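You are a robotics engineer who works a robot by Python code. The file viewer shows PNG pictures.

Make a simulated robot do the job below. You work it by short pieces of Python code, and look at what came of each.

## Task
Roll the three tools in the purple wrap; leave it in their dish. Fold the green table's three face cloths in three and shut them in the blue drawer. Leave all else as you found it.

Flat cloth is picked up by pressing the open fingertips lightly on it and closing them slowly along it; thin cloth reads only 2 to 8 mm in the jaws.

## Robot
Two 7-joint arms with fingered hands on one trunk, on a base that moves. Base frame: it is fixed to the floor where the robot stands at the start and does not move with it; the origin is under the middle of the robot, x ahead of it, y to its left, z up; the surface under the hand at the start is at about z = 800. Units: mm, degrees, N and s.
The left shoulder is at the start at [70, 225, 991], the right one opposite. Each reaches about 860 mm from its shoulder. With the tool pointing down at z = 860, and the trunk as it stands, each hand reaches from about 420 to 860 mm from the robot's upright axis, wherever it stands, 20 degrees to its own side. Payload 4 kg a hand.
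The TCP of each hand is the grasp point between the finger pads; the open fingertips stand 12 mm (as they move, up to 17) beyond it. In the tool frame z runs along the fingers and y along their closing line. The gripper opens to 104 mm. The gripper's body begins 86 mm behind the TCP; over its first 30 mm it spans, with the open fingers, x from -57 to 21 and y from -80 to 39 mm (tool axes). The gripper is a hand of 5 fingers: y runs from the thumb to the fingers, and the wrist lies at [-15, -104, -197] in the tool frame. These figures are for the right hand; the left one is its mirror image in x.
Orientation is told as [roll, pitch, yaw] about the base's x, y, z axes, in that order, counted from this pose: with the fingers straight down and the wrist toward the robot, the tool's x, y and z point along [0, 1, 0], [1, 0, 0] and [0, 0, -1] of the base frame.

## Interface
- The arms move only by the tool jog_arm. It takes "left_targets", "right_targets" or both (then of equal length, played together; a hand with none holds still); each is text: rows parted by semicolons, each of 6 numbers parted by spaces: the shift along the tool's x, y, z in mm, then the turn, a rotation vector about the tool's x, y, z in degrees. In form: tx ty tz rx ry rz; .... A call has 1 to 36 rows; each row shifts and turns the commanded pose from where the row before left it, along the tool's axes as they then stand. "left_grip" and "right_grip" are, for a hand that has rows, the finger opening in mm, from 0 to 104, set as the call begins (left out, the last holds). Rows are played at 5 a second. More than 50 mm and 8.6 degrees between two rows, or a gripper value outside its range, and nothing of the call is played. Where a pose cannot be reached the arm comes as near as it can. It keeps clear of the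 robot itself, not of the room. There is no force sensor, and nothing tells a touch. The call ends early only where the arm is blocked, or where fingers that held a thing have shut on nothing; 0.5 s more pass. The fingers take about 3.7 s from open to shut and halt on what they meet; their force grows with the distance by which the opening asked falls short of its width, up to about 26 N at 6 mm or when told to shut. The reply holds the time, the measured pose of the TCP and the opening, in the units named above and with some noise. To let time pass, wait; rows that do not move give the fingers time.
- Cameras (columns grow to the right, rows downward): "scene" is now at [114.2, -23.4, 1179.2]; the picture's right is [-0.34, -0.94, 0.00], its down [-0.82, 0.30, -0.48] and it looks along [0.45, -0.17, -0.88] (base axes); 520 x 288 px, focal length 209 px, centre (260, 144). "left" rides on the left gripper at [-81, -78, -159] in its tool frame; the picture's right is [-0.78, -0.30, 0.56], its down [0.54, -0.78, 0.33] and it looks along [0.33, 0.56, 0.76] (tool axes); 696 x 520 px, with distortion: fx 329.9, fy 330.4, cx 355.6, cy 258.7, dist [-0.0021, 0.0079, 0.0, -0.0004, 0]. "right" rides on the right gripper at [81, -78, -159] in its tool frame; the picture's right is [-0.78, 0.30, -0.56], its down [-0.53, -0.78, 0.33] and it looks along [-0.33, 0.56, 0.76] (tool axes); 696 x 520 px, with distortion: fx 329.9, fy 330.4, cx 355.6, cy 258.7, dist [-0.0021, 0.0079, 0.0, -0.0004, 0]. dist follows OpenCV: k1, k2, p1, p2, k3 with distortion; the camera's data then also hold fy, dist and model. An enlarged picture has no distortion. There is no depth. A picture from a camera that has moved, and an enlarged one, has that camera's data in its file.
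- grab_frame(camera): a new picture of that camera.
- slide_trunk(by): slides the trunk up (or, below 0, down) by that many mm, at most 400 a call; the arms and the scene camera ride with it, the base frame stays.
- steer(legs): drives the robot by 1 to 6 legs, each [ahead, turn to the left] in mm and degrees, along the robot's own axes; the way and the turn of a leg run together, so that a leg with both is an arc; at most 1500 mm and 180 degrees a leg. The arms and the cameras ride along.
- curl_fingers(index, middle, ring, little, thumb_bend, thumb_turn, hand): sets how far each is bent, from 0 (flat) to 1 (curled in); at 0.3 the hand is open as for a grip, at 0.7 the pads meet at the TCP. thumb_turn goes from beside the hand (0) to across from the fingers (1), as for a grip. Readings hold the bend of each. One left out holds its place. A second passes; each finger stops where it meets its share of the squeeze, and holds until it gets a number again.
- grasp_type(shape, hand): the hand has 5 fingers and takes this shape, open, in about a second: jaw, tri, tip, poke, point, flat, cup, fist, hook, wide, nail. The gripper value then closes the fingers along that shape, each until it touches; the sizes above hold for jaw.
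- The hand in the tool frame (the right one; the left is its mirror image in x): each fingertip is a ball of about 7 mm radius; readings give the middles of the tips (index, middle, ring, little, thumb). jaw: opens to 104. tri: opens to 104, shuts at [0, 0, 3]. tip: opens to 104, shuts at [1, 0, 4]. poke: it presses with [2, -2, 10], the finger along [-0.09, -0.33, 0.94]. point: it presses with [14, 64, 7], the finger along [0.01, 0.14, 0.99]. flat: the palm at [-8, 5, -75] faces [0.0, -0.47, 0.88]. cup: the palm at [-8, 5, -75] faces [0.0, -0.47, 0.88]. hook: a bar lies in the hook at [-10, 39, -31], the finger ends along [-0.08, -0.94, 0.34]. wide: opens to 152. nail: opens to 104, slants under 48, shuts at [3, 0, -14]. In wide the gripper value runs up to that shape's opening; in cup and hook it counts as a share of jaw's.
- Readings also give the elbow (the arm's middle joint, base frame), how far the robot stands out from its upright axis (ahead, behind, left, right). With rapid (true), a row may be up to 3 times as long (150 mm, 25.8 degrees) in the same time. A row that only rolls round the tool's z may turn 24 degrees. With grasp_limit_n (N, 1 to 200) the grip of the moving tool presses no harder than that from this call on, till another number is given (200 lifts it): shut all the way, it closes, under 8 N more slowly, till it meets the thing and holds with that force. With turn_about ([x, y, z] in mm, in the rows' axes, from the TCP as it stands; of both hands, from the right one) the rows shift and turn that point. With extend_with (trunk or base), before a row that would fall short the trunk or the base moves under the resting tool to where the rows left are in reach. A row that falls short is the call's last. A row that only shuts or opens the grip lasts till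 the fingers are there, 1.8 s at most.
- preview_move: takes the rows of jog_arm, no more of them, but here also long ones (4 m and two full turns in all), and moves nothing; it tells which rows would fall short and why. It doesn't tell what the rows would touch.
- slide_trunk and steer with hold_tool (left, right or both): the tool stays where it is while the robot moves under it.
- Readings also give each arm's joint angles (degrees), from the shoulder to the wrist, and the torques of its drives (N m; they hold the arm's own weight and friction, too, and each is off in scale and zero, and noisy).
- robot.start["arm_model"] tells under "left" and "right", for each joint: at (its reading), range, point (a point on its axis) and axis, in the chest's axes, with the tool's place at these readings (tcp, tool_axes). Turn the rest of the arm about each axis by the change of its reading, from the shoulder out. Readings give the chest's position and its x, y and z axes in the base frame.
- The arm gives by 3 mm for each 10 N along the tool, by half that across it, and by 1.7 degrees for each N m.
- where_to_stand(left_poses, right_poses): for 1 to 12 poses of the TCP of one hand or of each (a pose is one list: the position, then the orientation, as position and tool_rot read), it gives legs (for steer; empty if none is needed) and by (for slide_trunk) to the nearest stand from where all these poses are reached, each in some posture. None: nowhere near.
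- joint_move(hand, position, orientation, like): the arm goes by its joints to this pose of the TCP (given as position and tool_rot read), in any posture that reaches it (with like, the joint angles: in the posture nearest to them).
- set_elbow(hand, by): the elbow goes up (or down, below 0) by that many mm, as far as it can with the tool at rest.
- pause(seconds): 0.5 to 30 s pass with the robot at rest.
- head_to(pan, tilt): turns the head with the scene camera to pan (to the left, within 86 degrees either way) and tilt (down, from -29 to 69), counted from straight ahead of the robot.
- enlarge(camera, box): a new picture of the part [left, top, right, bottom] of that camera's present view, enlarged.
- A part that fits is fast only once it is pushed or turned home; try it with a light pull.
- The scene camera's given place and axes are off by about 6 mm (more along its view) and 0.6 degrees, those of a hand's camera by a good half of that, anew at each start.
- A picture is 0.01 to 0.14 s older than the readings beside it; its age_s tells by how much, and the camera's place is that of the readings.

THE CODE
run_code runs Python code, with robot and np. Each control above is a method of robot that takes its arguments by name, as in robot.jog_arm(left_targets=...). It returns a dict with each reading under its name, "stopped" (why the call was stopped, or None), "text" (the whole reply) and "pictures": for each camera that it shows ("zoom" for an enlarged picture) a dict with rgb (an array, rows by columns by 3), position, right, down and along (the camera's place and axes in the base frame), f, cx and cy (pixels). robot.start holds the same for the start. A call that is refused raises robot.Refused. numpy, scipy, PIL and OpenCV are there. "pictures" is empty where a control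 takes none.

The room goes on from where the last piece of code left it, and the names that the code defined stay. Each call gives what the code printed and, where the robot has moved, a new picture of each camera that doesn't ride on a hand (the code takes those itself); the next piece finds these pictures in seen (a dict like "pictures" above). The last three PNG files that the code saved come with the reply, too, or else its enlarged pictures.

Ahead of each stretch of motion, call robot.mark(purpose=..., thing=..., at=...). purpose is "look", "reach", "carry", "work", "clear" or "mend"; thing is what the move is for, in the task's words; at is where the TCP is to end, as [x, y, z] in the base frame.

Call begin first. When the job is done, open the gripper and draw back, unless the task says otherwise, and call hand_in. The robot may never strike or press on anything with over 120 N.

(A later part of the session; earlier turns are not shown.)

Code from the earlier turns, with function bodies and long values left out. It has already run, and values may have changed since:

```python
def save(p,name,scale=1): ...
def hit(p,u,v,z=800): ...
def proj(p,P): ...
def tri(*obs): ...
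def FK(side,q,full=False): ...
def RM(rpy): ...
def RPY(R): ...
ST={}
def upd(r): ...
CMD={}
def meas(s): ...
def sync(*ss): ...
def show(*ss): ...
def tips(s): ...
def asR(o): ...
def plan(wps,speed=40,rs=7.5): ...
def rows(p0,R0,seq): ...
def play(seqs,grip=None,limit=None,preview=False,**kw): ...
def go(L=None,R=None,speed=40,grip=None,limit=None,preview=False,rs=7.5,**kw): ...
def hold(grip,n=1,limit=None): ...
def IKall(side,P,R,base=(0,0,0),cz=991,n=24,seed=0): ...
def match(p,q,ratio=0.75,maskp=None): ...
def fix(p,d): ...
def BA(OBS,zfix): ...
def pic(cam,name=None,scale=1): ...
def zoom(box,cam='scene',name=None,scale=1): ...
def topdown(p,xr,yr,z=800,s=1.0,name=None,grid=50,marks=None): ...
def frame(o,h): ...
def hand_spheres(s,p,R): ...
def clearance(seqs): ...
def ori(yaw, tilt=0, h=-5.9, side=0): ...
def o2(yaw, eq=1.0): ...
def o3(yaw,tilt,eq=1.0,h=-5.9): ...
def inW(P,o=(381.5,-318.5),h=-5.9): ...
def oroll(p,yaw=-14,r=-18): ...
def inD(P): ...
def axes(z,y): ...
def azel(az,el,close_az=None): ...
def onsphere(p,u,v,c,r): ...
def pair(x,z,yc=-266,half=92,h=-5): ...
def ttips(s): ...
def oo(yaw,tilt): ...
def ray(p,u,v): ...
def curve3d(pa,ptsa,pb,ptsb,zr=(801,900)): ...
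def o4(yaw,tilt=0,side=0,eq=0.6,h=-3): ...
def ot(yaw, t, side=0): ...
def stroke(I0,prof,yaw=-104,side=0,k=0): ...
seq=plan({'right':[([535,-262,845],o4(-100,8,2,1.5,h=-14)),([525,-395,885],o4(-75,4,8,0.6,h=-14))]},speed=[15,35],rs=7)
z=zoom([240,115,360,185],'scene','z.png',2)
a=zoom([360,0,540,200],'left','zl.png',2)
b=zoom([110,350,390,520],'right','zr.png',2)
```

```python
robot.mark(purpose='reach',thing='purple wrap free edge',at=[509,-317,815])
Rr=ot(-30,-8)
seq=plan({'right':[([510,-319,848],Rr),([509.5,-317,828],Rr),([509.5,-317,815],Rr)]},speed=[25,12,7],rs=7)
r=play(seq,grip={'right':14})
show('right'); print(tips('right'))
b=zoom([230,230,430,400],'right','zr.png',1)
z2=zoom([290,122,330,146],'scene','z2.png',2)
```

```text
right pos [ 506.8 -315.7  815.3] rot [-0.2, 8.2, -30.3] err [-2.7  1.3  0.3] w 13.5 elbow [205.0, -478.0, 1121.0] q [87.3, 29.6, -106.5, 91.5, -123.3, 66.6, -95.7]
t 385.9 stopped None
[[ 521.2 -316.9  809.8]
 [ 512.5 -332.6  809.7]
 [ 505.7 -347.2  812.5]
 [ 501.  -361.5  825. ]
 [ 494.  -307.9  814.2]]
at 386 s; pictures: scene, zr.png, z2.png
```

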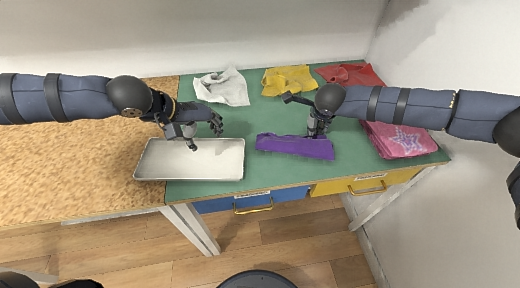

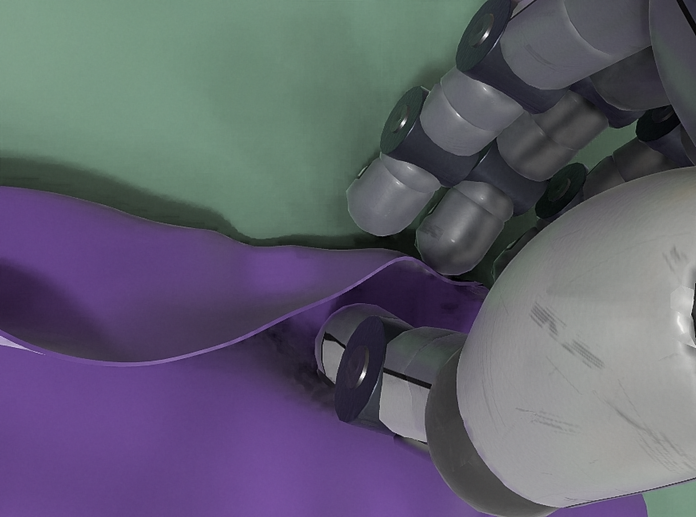

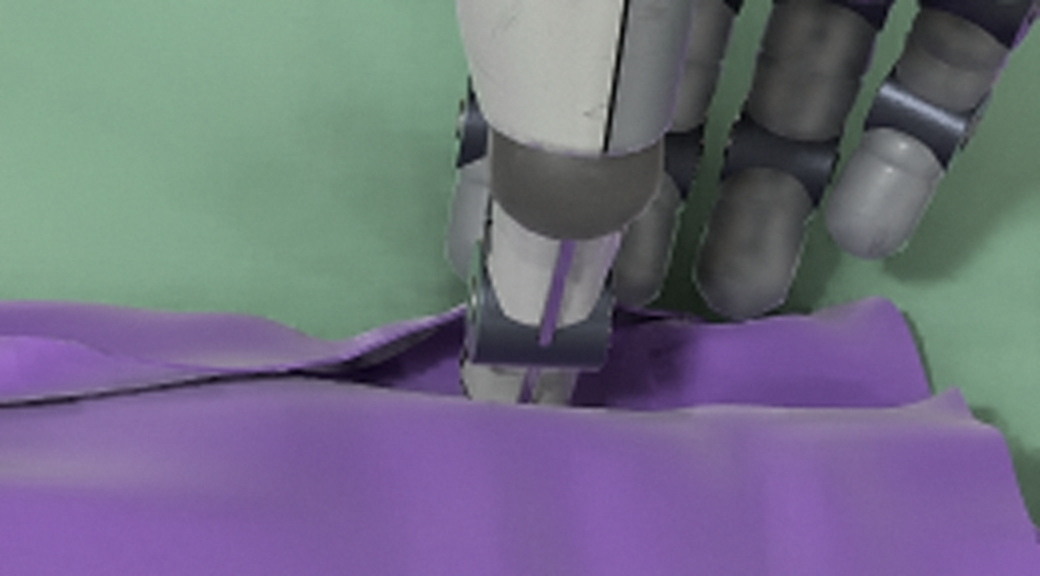

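```python
sync('right'); p0=CMD['right'][0].copy(); Rr=ot(-30,-1)
r=go(R=[(p0+[1.5,-1,-1.6],Rr)],speed=5)
r=hold({'right':0},n=9,limit=14)
print(ttips('right'))
robot.mark(purpose='work',thing='purple wrap free edge',at=[540,-328,818])
dd=np.array([0.93,-0.37,0])
r=go(R=[(p0+dd*10+[0,0,3],ot(-30,-8)),(p0+dd*34+[0,0,4],ot(-28,-22))],speed=6,rs=5)
show('right'); print(ttips('right'))
pr=pic('right','r.png',1); a=zoom([340,0,560,200],'left','zl.png',1)
z=zoom([240,115,360,185],'scene','z.png',2)
```

```text
[[  6.    2.1   3.8]
 [-11.    1.    5.1]
 [-28.1   0.6   1.5]
 [-42.2   1.8 -11.7]
 [ -1.2  -7.4   3.9]]
right pos [ 538.3 -328.4  819.3] rot [0.3, 21.8, -27.6] err [-0.1 -0.1  0. ] w 0.0 elbow [231.0, -449.0, 1115.0] q [86.0, 22.9, -101.8, 68.9, -101.8, 67.5, -121.5]
t 391.4 stopped None
[[  6.    2.1   3.8]
 [-11.    1.    5.1]
 [-28.2   0.6   1.5]
 [-42.3   1.8 -11.7]
 [ -0.6  -7.6   3.5]]
at 391 s; pictures: scene, r.png, zl.png, z.png
```

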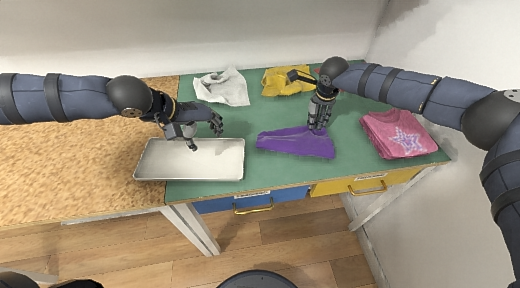

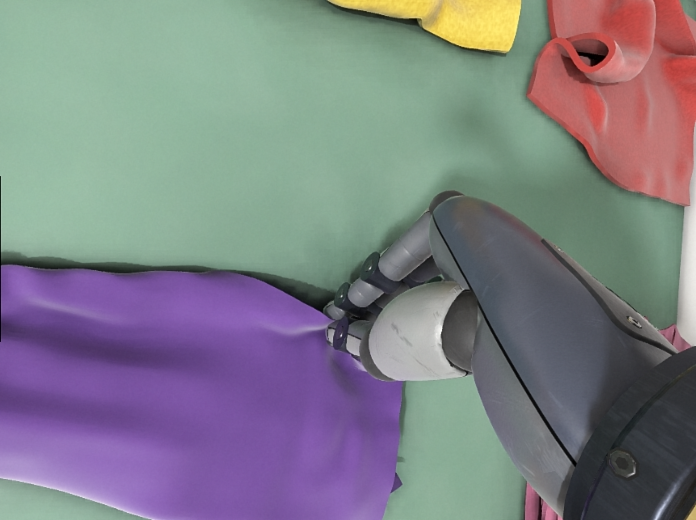

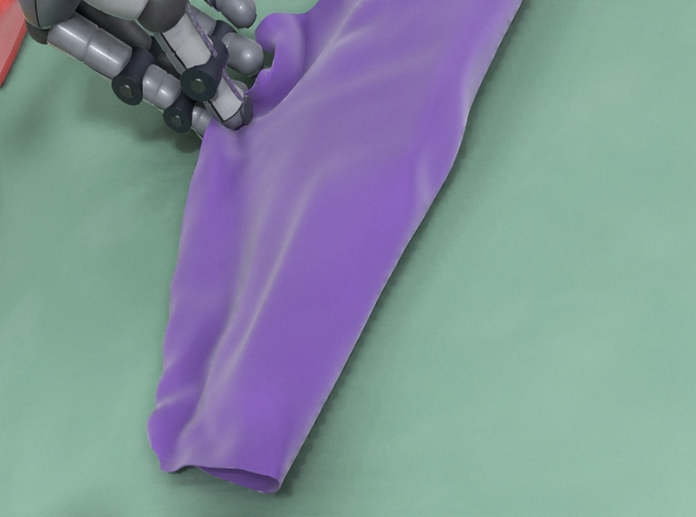

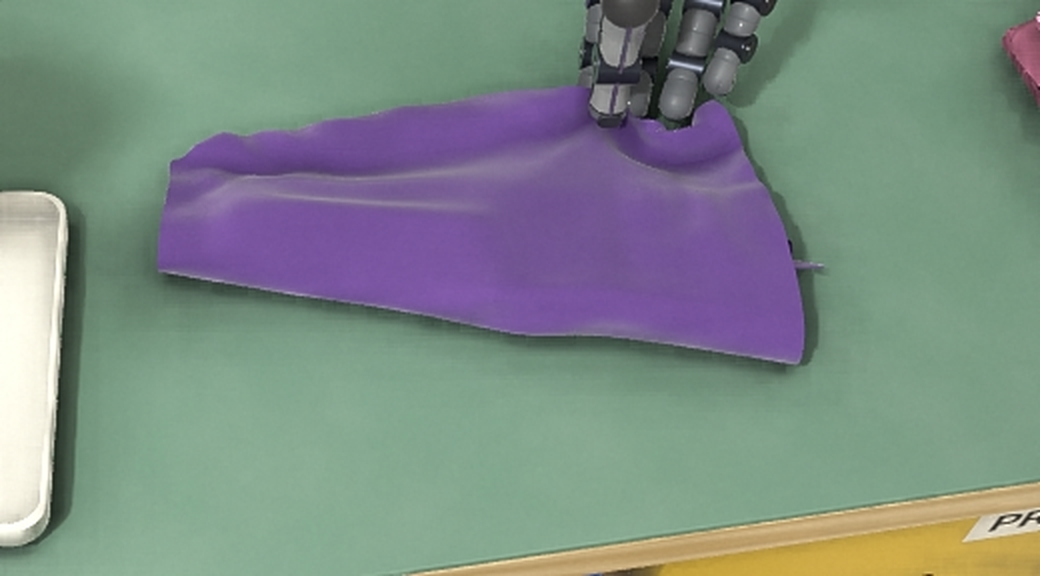

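```python
topdown(z,(360,600),(-400,-100),z=815,s=3.0,name='t2.png',grid=20)
r=go(R=[(p0+dd*56+[0,-3,3],ot(-26,-24))],speed=5,rs=5)
show('right'); print(ttips('right'))
z=zoom([240,115,360,185],'scene','z.png',2)
topdown(z,(360,600),(-400,-100),z=815,s=3.0,name='t3.png',grid=20)
```

```text
right pos [ 559.  -339.6  818.8] rot [0.3, 23.9, -25.7] err [ 0.1 -0.2  0.5] w 0.0 elbow [246.0, -429.0, 1108.0] q [84.8, 18.7, -100.1, 57.5, -97.7, 68.2, -131.8]
t 392.9 stopped None
[[  6.1   2.1   3.8]
 [-11.    1.    5.1]
 [-28.2   0.6   1.4]
 [-42.3   1.8 -11.7]
 [ -0.6  -7.6   3.5]]
at 393 s; pictures: scene, t2.png, z.png, t3.png
```

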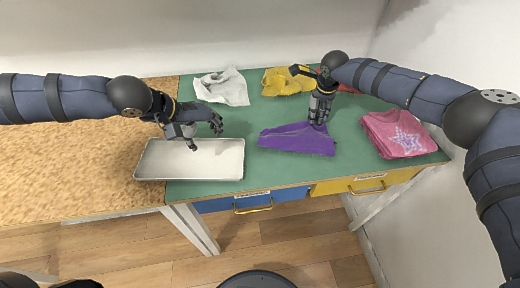

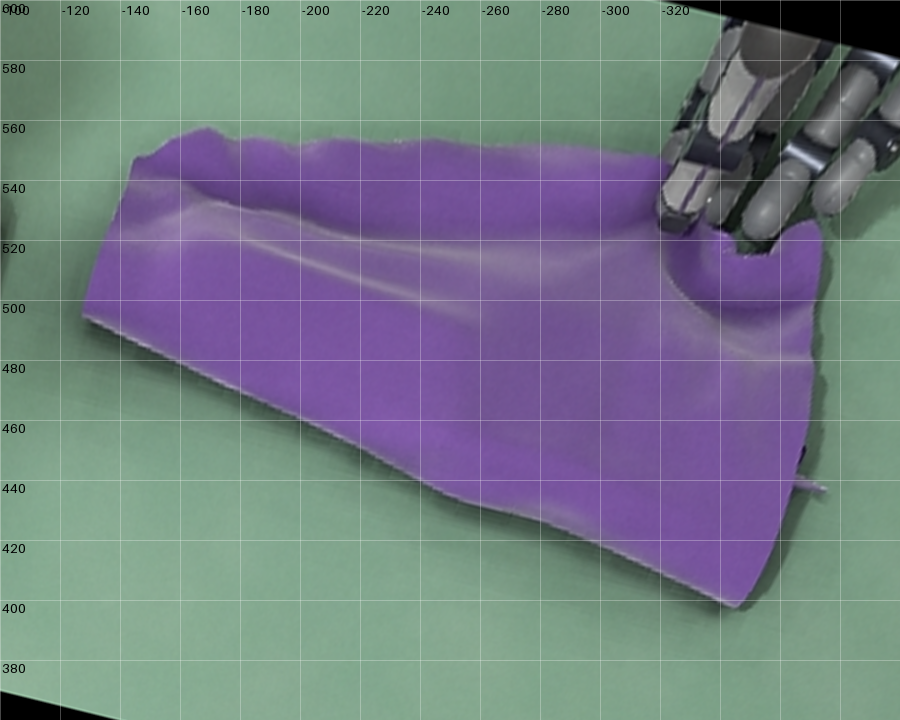

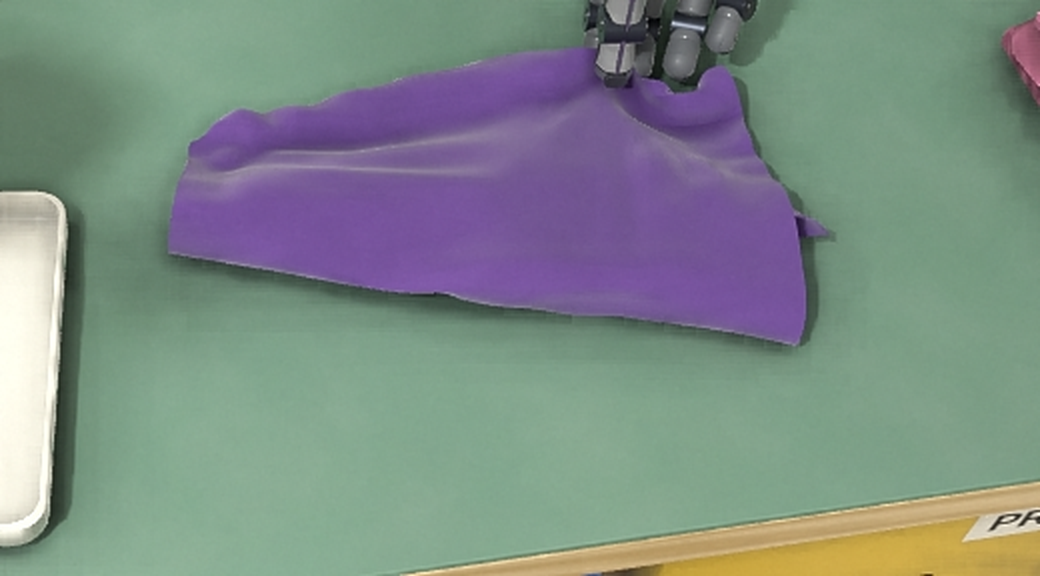

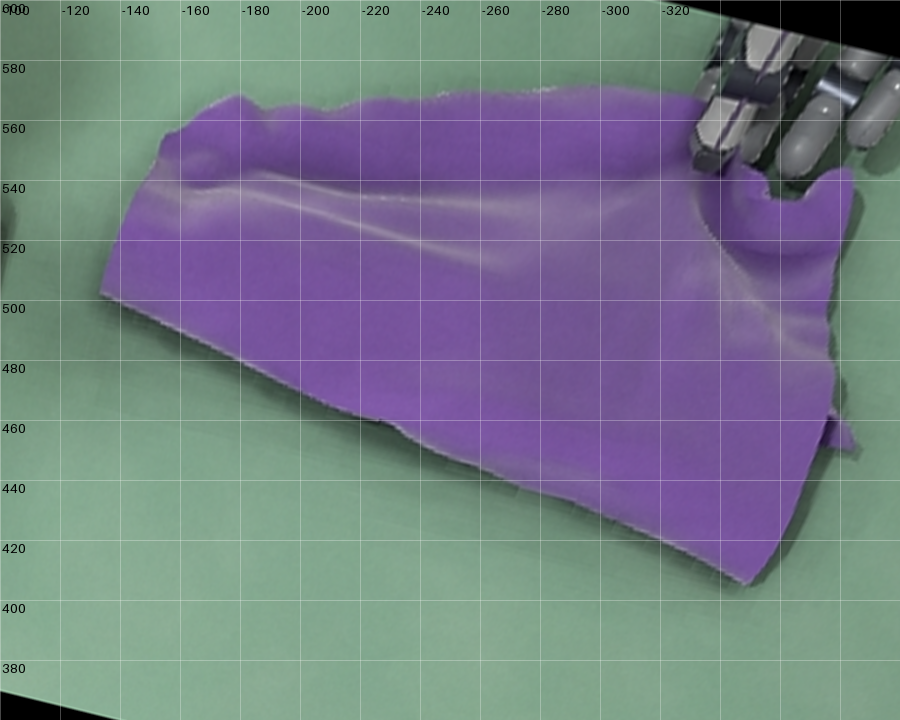

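```python
robot.mark(purpose='clear',thing='purple wrap free edge',at=[560,-440,900])
p1=CMD['right'][0].copy(); R1=CMD['right'][1]
seq=plan({'right':[(p1+[0,0,1.5],R1),(p1+[14,-8,14],R1),([565,-400,880],ot(-45,-5)),([520,-480,930],o4(-60,0,5))],
          'left':[(CMD['left'][0],CMD['left'][1]),([488,-15,900],o2(-56,0.6)),([478,-130,900],o2(-40,0.6)),([466,-280,880],o2(-24,0.6))]},speed=[0.5,12,40,40],rs=7)
print(clearance(seq))
```

```text
[206, 206, 207, 206, 201, 188, 169, 149, 130, 122, 118, 96, 78]
at 393 s; pictures: none, as the robot has not moved
```

```python
r=play(seq,grip={'right':20,'left':85})
show('left','right')
pl=pic('left','l.png',2)
z=zoom([240,115,360,185],'scene','z.png',2)
topdown(pl,(360,600),(-420,-120),z=818,s=3.0,name='t3.png',grid=20)
```

```text
left pos [ 465.9 -280.2  880.9] rot [0.0, -0.5, -23.8] err [-0.1 -0.2  0.9] w 86.9 elbow [435.0, 68.0, 1166.0] q [95.2, 2.4, -107.2, 89.9, 56.0, -71.7, 94.1]
right pos [ 519.3 -481.6  930. ] rot [2.9, 3.4, -59.7] err [-0.7 -1.6  0. ] w 20.3 elbow [160.0, -513.0, 1179.0] q [99.2, 39.5, -106.1, 83.1, -115.7, 75.6, -89.7]
t 397.2 stopped None
at 397 s; pictures: scene, l.png, z.png, t3.png
```

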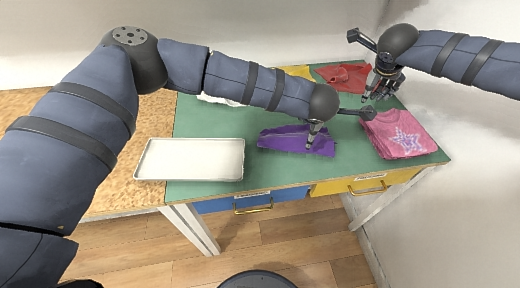

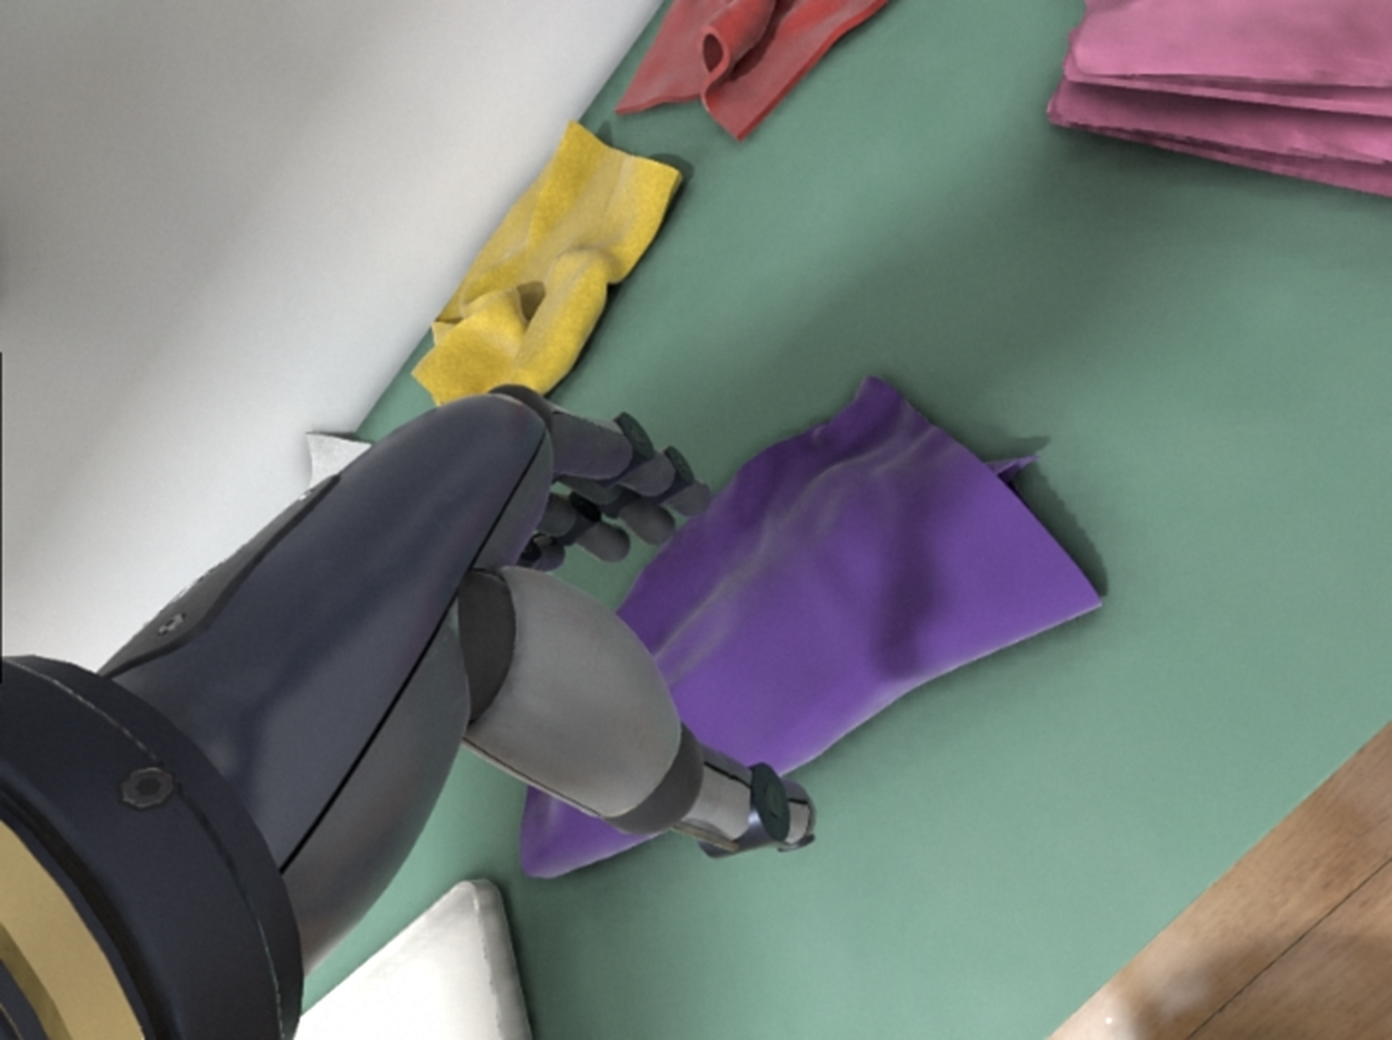

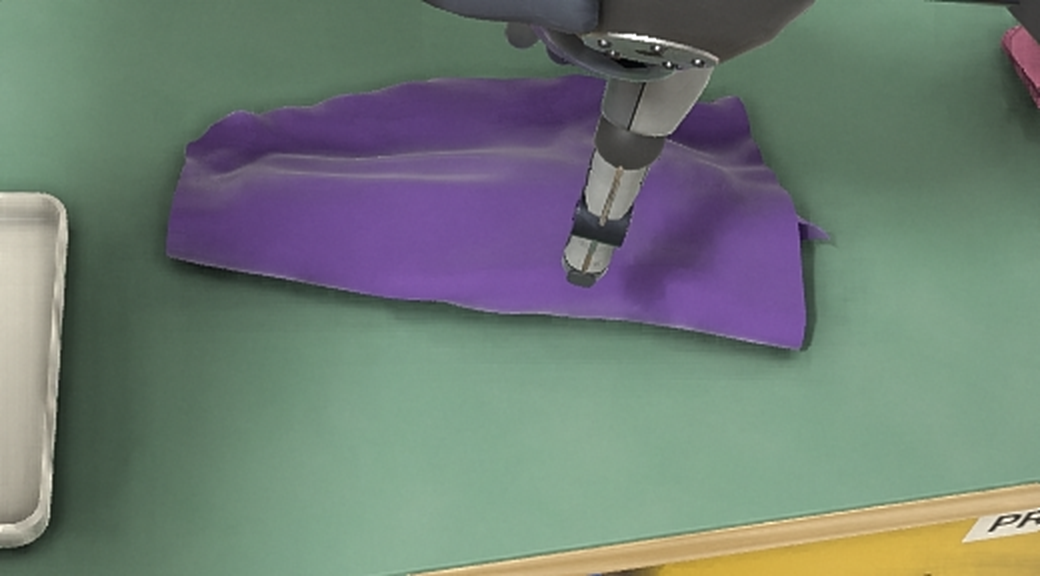

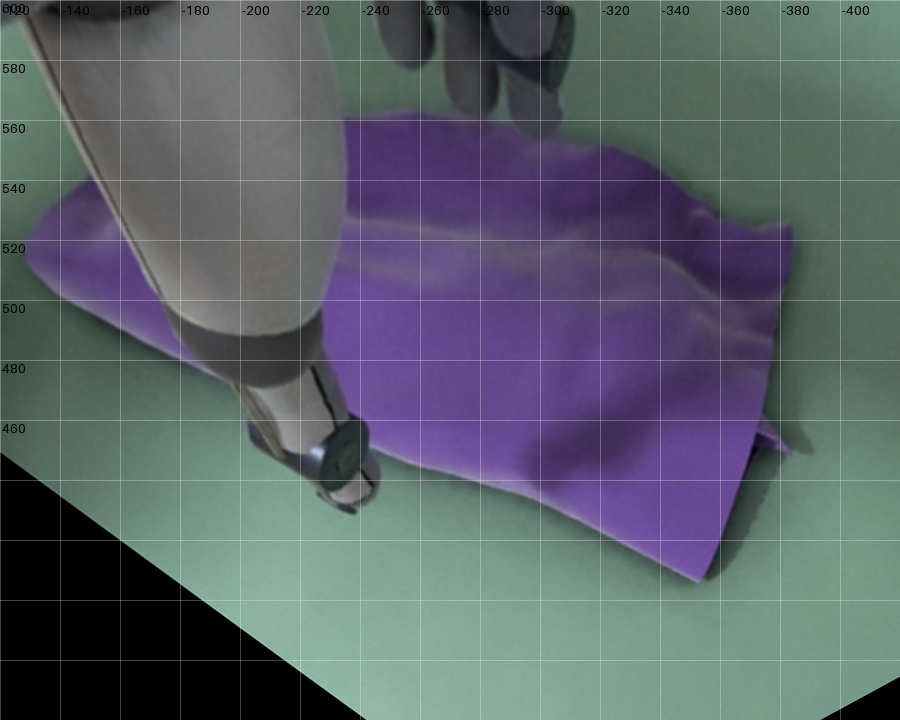

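```python
robot.mark(purpose='reach',thing='tool roll',at=[464,-301,816])
Rl=o2(-21,0.6)
r=go(L=[([464,-301,842],Rl),([464,-301,821],Rl)],speed=[20,8],grip={'left':72})
show('left'); print(tips('left'))
if abs(meas('left')[0][2]-821)<2.2:
    r=go(L=[([464,-301,815.5],Rl)],speed=4)
    show('left'); print(tips('left'))
pl=pic('left','l.png',2)
z=zoom([240,115,360,185],'scene','z.png',2)
```

```text
left pos [ 463.6 -301.9  821.8] rot [0.1, -0.5, -21.1] err [-0.4 -0.9  0.8] w 74.0 elbow [423.0, 46.0, 1096.0] q [82.8, -1.9, -103.5, 81.2, 45.9, -74.7, 93.2]
t 398.7 stopped None
[[ 501.8 -322.6  818. ]
 [ 508.3 -307.3  818.3]
 [ 514.8 -292.2  821.8]
 [ 521.3 -279.1  835.8]
 [ 422.8 -285.7  818.4]]
left pos [ 463.3 -300.8  816.2] rot [0.2, -0.6, -21.1] err [-0.7  0.2  0.7] w 74.3 elbow [422.0, 50.0, 1079.0] q [79.4, -1.2, -100.7, 81.0, 42.5, -76.3, 91.4]
t 400.1 stopped None
[[ 501.5 -321.5  812.4]
 [ 508.  -306.2  812.8]
 [ 514.5 -291.1  816.4]
 [ 520.9 -278.   830.3]
 [ 422.5 -284.6  812.7]]
at 400 s; pictures: scene, l.png, z.png
```

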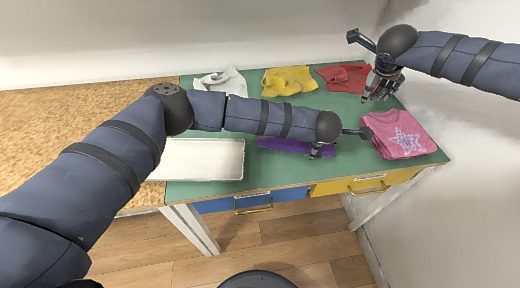

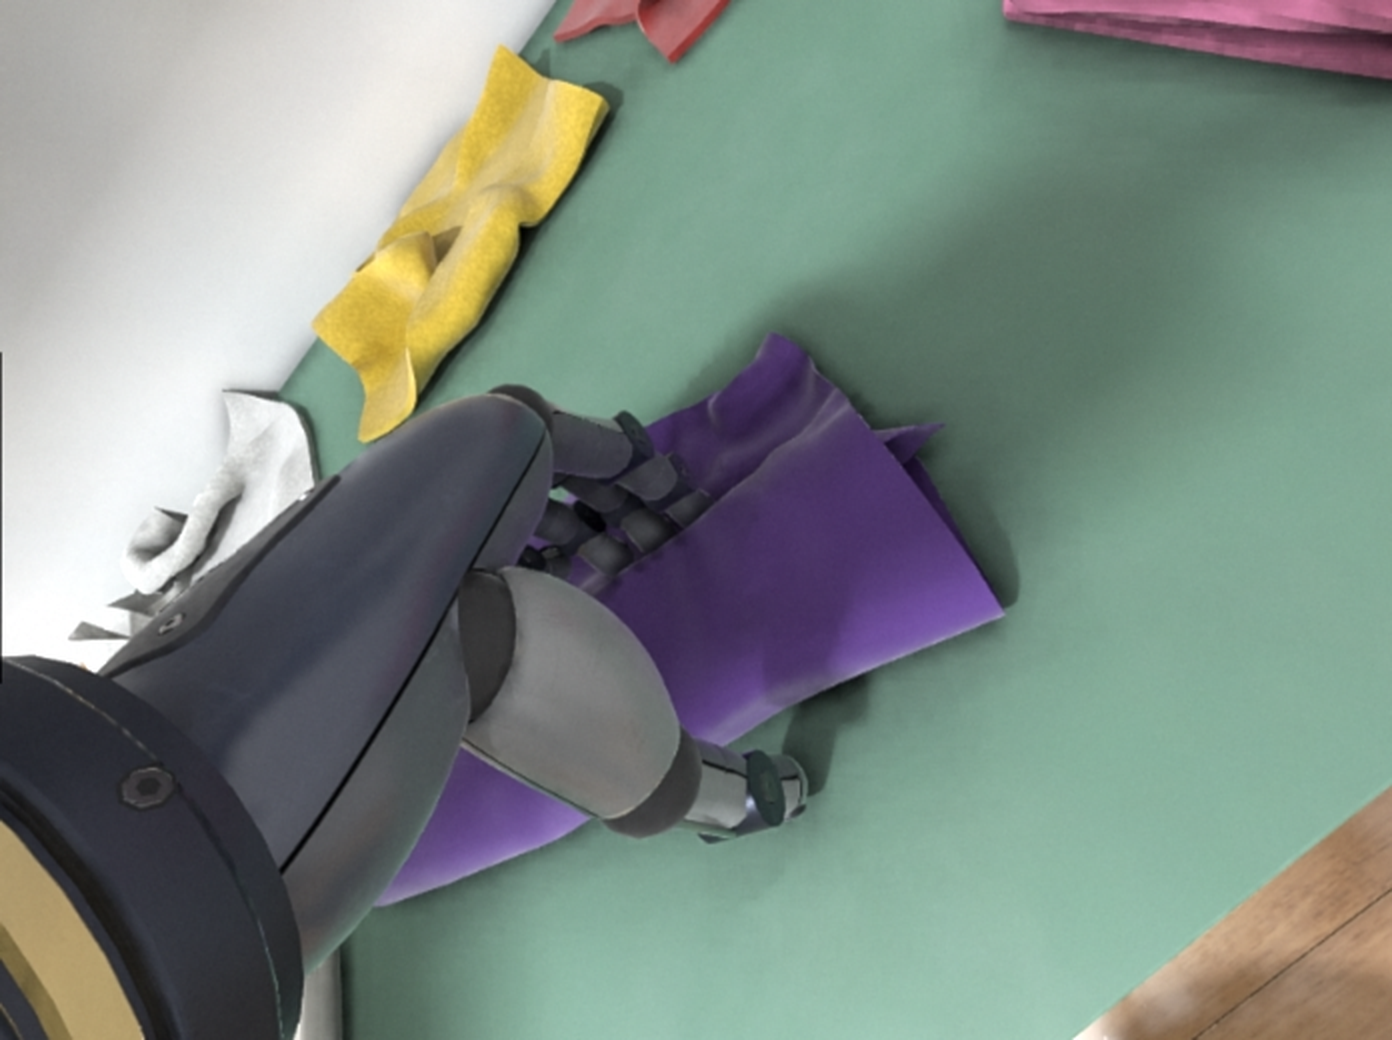

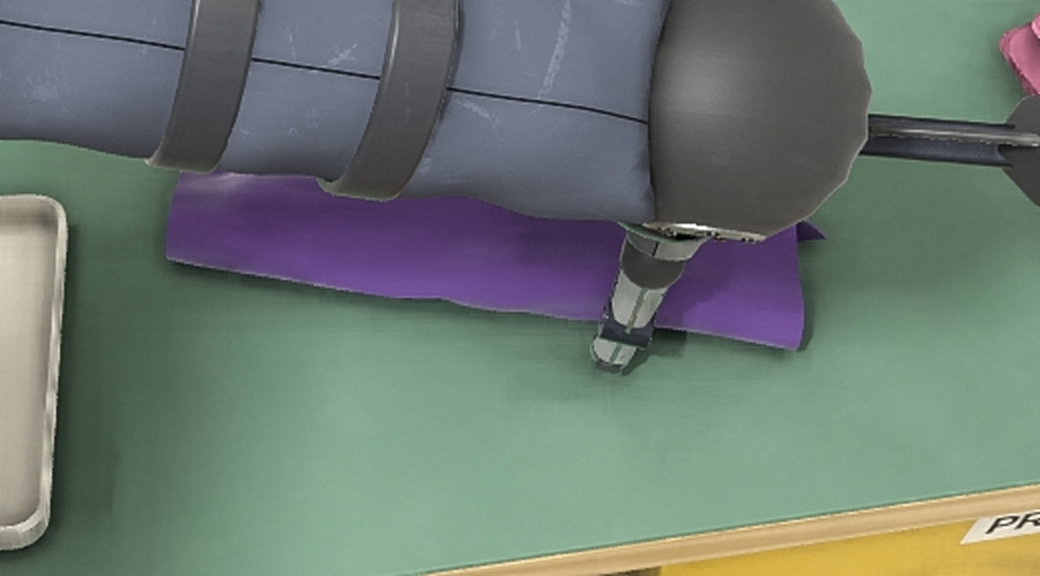

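```python
r=hold({'left':44},n=8,limit=13)
show('left'); print(ttips('left'))
if 46<ST['left']['opening']<62 if isinstance(ST.get('left'),dict) and 'opening' in ST['left'] else True:
    pass
pl=pic('left','l.png',1)
print({k:(v if not isinstance(v,dict) else list(v)) for k,v in ST.items() if k not in('pictures','text')}.keys())
```

```text
left pos [ 463.6 -300.9  816.2] rot [0.2, -0.6, -21.1] err [-0.4  0.1  0.7] w 50.8 elbow [422.0, 50.0, 1079.0] q [79.4, -1.3, -100.7, 81.0, 42.4, -76.3, 91.4]
t 402.5 stopped None
[[ -6.3  30.4   3.6]
 [ 11.8  30.9   4.1]
 [ 27.7  31.7  -0.3]
 [ 41.8  27.2 -11.7]
 [ -1.2 -36.7   2.4]]
dict_keys(['stopped', 'taken', 'time_s', 'left_position', 'left_tool_rot', 'left_gripper_width', 'left_shape', 'left_bend', 'left_fingertips', 'left_joint angles', 'left_joint torques', 'left_elbow', 'right_position', 'right_tool_rot', 'right_gripper_width', 'right_shape', 'right_bend', 'right_fingertips', 'right_joint angles', 'right_joint torques', 'right_elbow', 'trunk travel left (down, up)', 'robot x, y, heading', 'stands out', 'chest position', 'chest axes', 'head pan, tilt', 'arm_model', "left joints allow a turn about the tool's z of", "right joints allow a turn about the tool's z of", 'stopped in row 1 (right hand)', 'stopped in row 5 (right hand)'])
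at 403 s; pictures: scene, l.png
```

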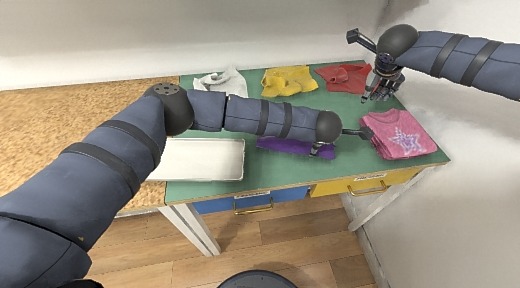

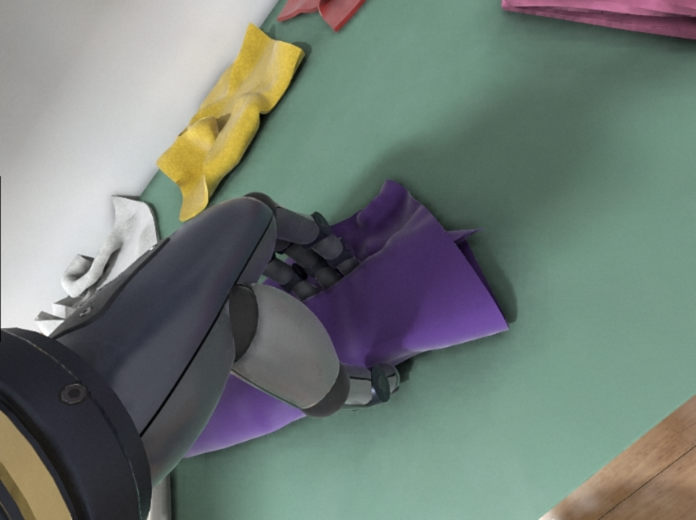

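```python
robot.mark(purpose='carry',thing='tool roll',at=[464,-301,832])
r=go(L=[([464,-301,832],Rl)],speed=4)
show('left'); print(ttips('left'))
pl=pic('left','l.png',2)
z=zoom([240,115,360,185],'scene','z.png',2)
```

```text
left pos [ 463.5 -301.   831.9] rot [0.1, -0.7, -21.1] err [-0.5  0.  -0.1] w 50.4 elbow [424.0, 51.0, 1086.0] q [80.6, -0.9, -99.4, 82.2, 43.3, -77.8, 90.9]
t 404.0 stopped None
[[ -6.3  30.4   3.6]
 [ 11.8  30.9   4.1]
 [ 28.8  30.7  -0.1]
 [ 41.8  27.2 -11.7]
 [ -1.2 -36.7   2.5]]
at 404 s; pictures: scene, l.png, z.png
```

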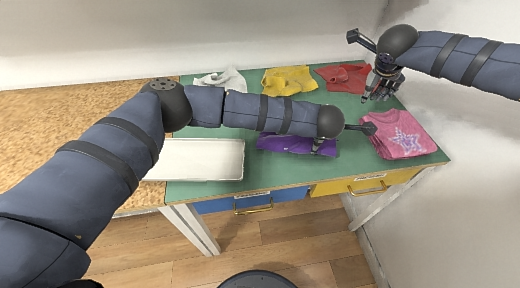

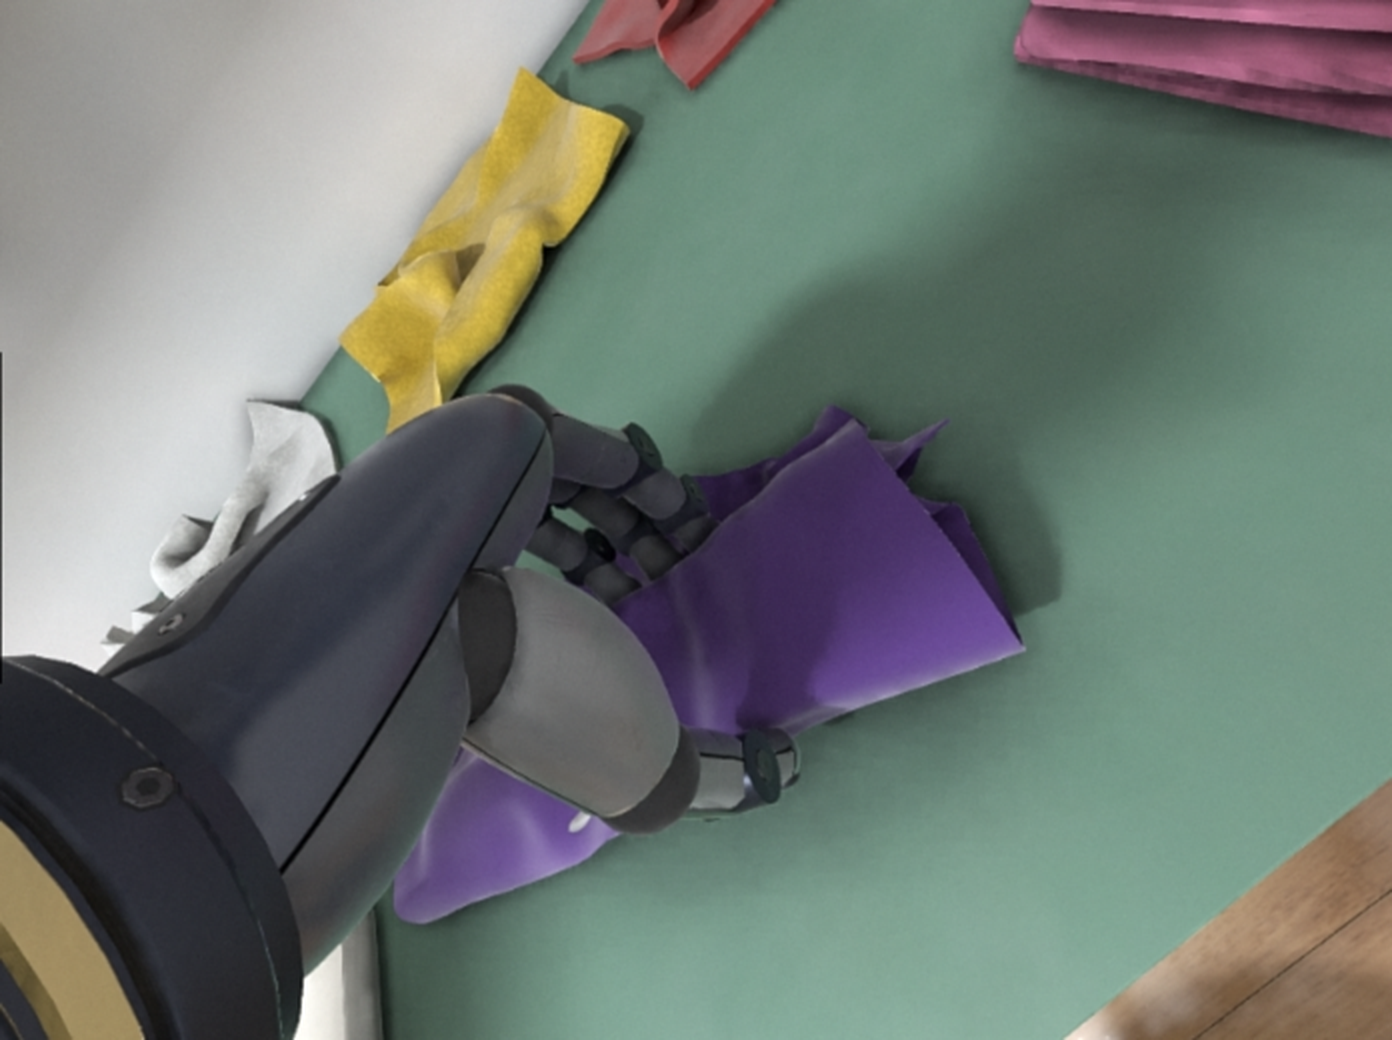

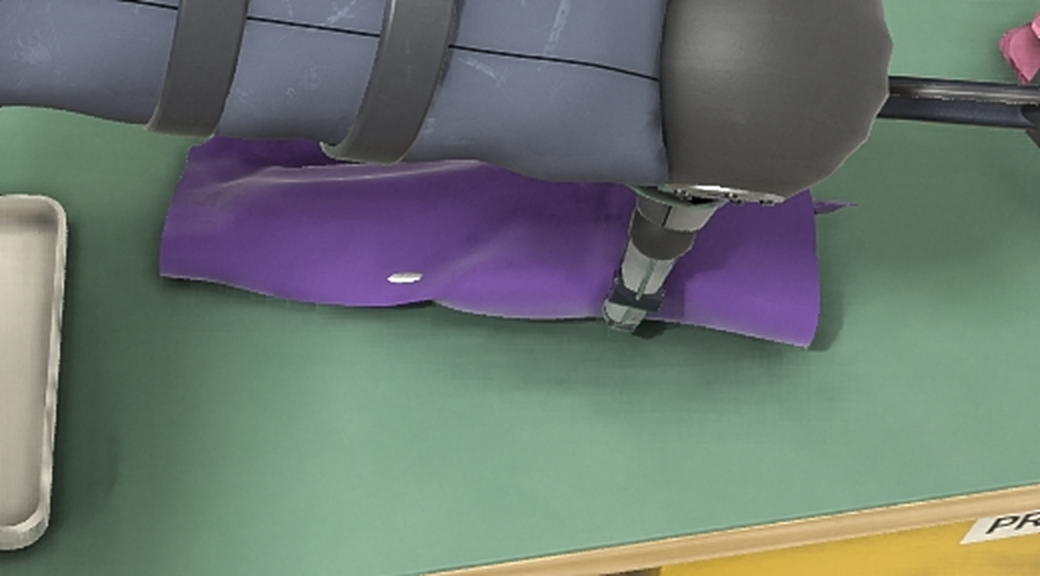

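```python
print(tri((z,388/2,277/2),(pl,569/2,829/2)), tri((z,421/2,276/2),(pl,592/2,813/2)))
print('left near corner',tri((z,161/2,274/2),(pl,410/2,921/2)))
print('right near corner',tri((z,808/2,347/2),(pl,1024/2,650/2)))
print('ear',tri((z,857/2,205/2),(pl,947/2,422/2)))
z1=zoom([270,138,310,160],'scene','z1.png',2)
a1=zoom([190,370,330,470],'left','zl.png',1)
a2=zoom([400,180,540,340],'left','zl2.png',1)
```

```text
(array([ 471.8, -212.5,  815.5]), [0.5, 0.5]) (array([ 468. , -224.3,  817.1]), [0.7, 0.7])
left near corner (array([ 499.9, -129.6,  812.2]), [2.3, 2.3])
right near corner (array([ 401.7, -351.1,  820.1]), [0.1, 0.1])
ear (array([ 440.6, -382. ,  847.2]), [0.1, 0.1])
at 404 s; pictures: z1.png, zl.png, zl2.png
```

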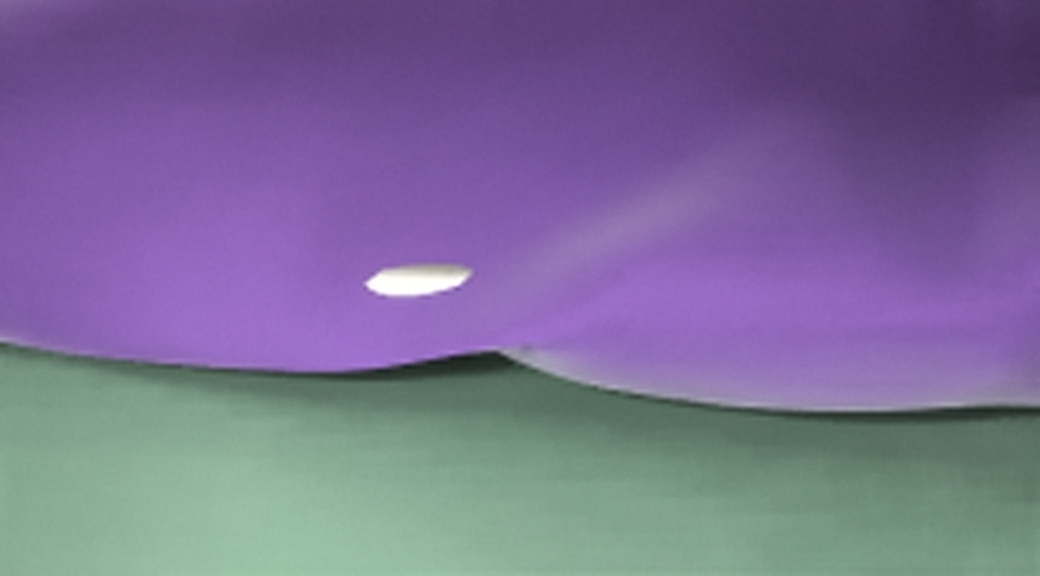

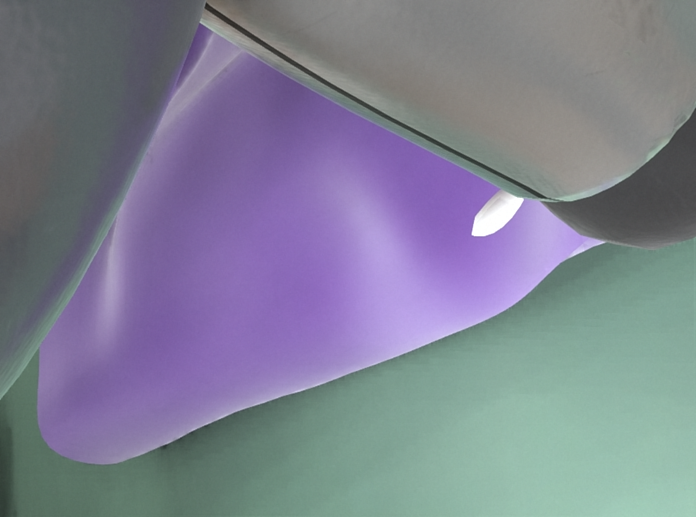

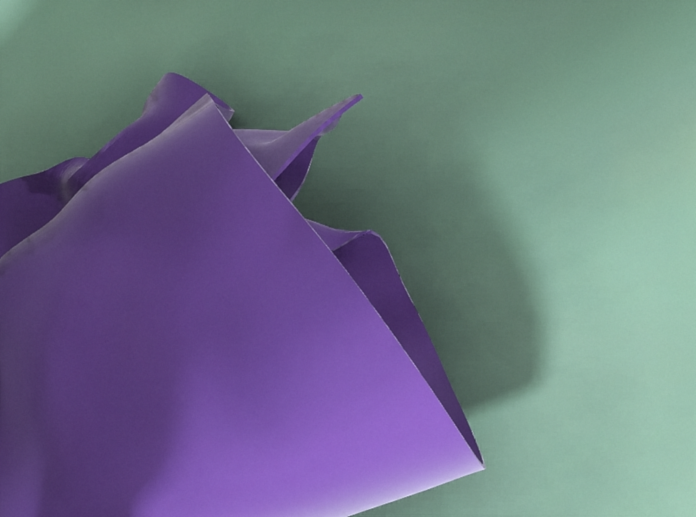

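```python
r=hold({'left':40},n=6,limit=26)
show('left'); print(ttips('left'))
Rl2=o4(-21,0,9,0.6,h=-21)
r=go(L=[([464,-301,832],Rl2)],speed=4,rs=2)
show('left'); print(ttips('left'))
pl=pic('left','l.png',2)
z=zoom([240,115,360,185],'scene','z.png',2)
```

```text
STOPPED stopped in row 6 (left hand): the held thing left the tool; the commanded pose is now the measured one
left pos [ 463.4 -300.4  832.1] rot [0.1, -0.6, -21.1] err [0. 0. 0.] w 37.4 elbow [424.0, 52.0, 1086.0] q [80.6, -0.7, -99.3, 82.3, 43.4, -77.8, 90.8]
t 405.6 stopped stopped in row 6 (left hand): the held thing left the tool; the commanded pose is now the measured one
[[ -6.   26.4   3.7]
 [ 11.   27.2   4.6]
 [ 28.   27.3  -0.2]
 [ 42.4  29.2 -12.5]
 [  0.1 -28.    2.2]]
left pos [ 464.3 -301.3  832.4] rot [8.9, -0.5, -21.1] err [ 0.3 -0.3  0.4] w 40.7 elbow [407.0, 28.0, 1063.0] q [75.9, -5.8, -93.6, 76.0, 38.4, -87.5, 81.1]
t 407.1 stopped None
[[ -6.3  26.8   3.6]
 [ 11.   27.2   4.6]
 [ 28.   27.3  -0.2]
 [ 43.1  29.9 -12.6]
 [  0.3 -27.8   3.1]]
at 407 s; pictures: scene, l.png, z.png
```

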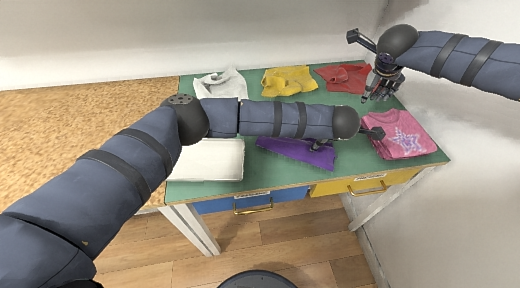

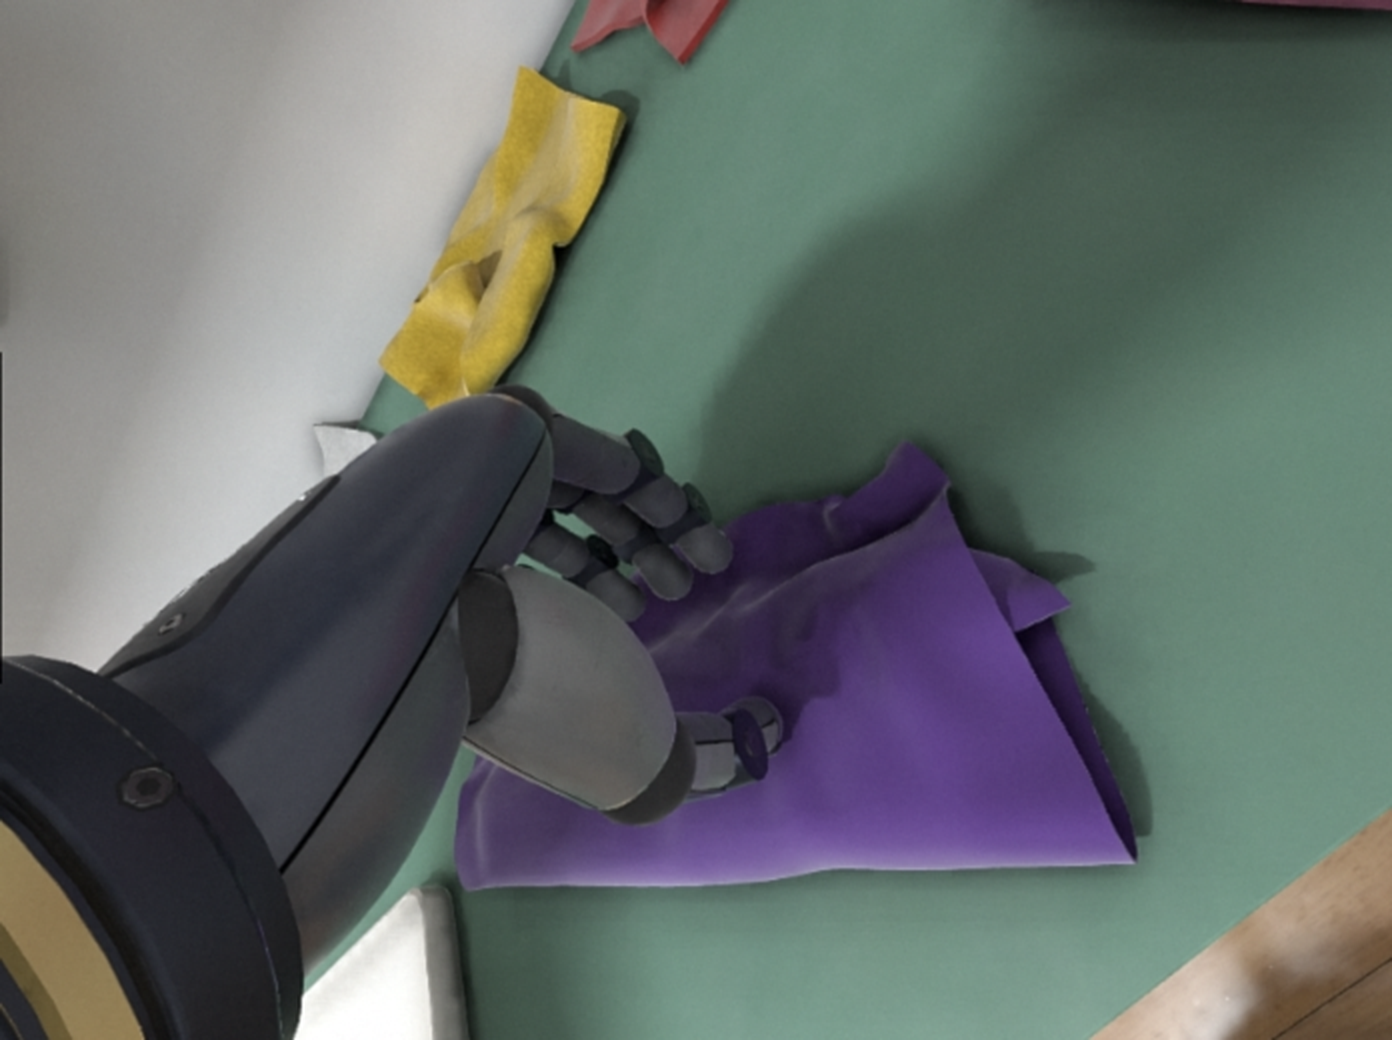

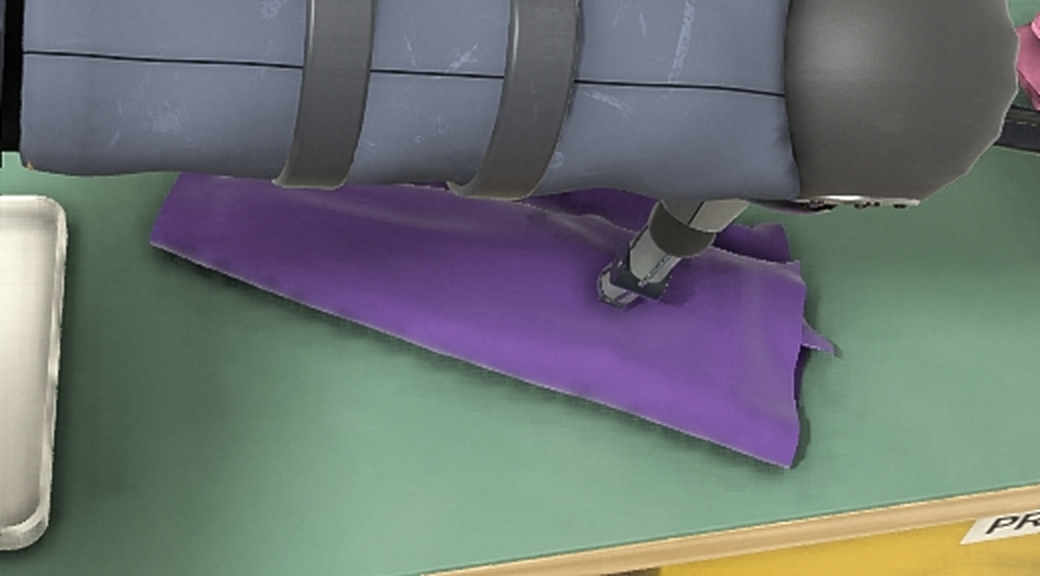

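```python
robot.mark(purpose='mend',thing='tool roll',at=[500,-60,890])
seq=plan({'left':[([466,-296,860],o4(-24,0,4,0.6)),([500,-60,895],o2(-70,0.6))]},speed=[20,42],rs=7)
r=play(seq,grip={'left':40},limit=14)
show('left','right')
pl=pic('left','l.png',1)
z=zoom([240,115,360,185],'scene','z.png',2)
topdown(z,(330,580),(-400,-100),z=815,s=3.2,name='t3.png',grid=20)
```

```text
left pos [499.5 -59.8 895.9] rot [-0.1, -1.1, -69.9] err [-0.5  0.2  0.9] w 40.7 elbow [409.0, 349.0, 1102.0] q [78.6, 52.9, -85.7, 114.6, 73.0, -51.3, 14.4]
right pos [ 519.  -481.2  930.2] rot [2.9, 3.4, -59.7] err [-1.  -1.2  0.2] w 20.3 elbow [160.0, -513.0, 1179.0] q [98.9, 39.5, -106.0, 83.1, -115.9, 75.6, -89.7]
t 409.6 stopped None
at 410 s; pictures: scene, l.png, z.png, t3.png
```

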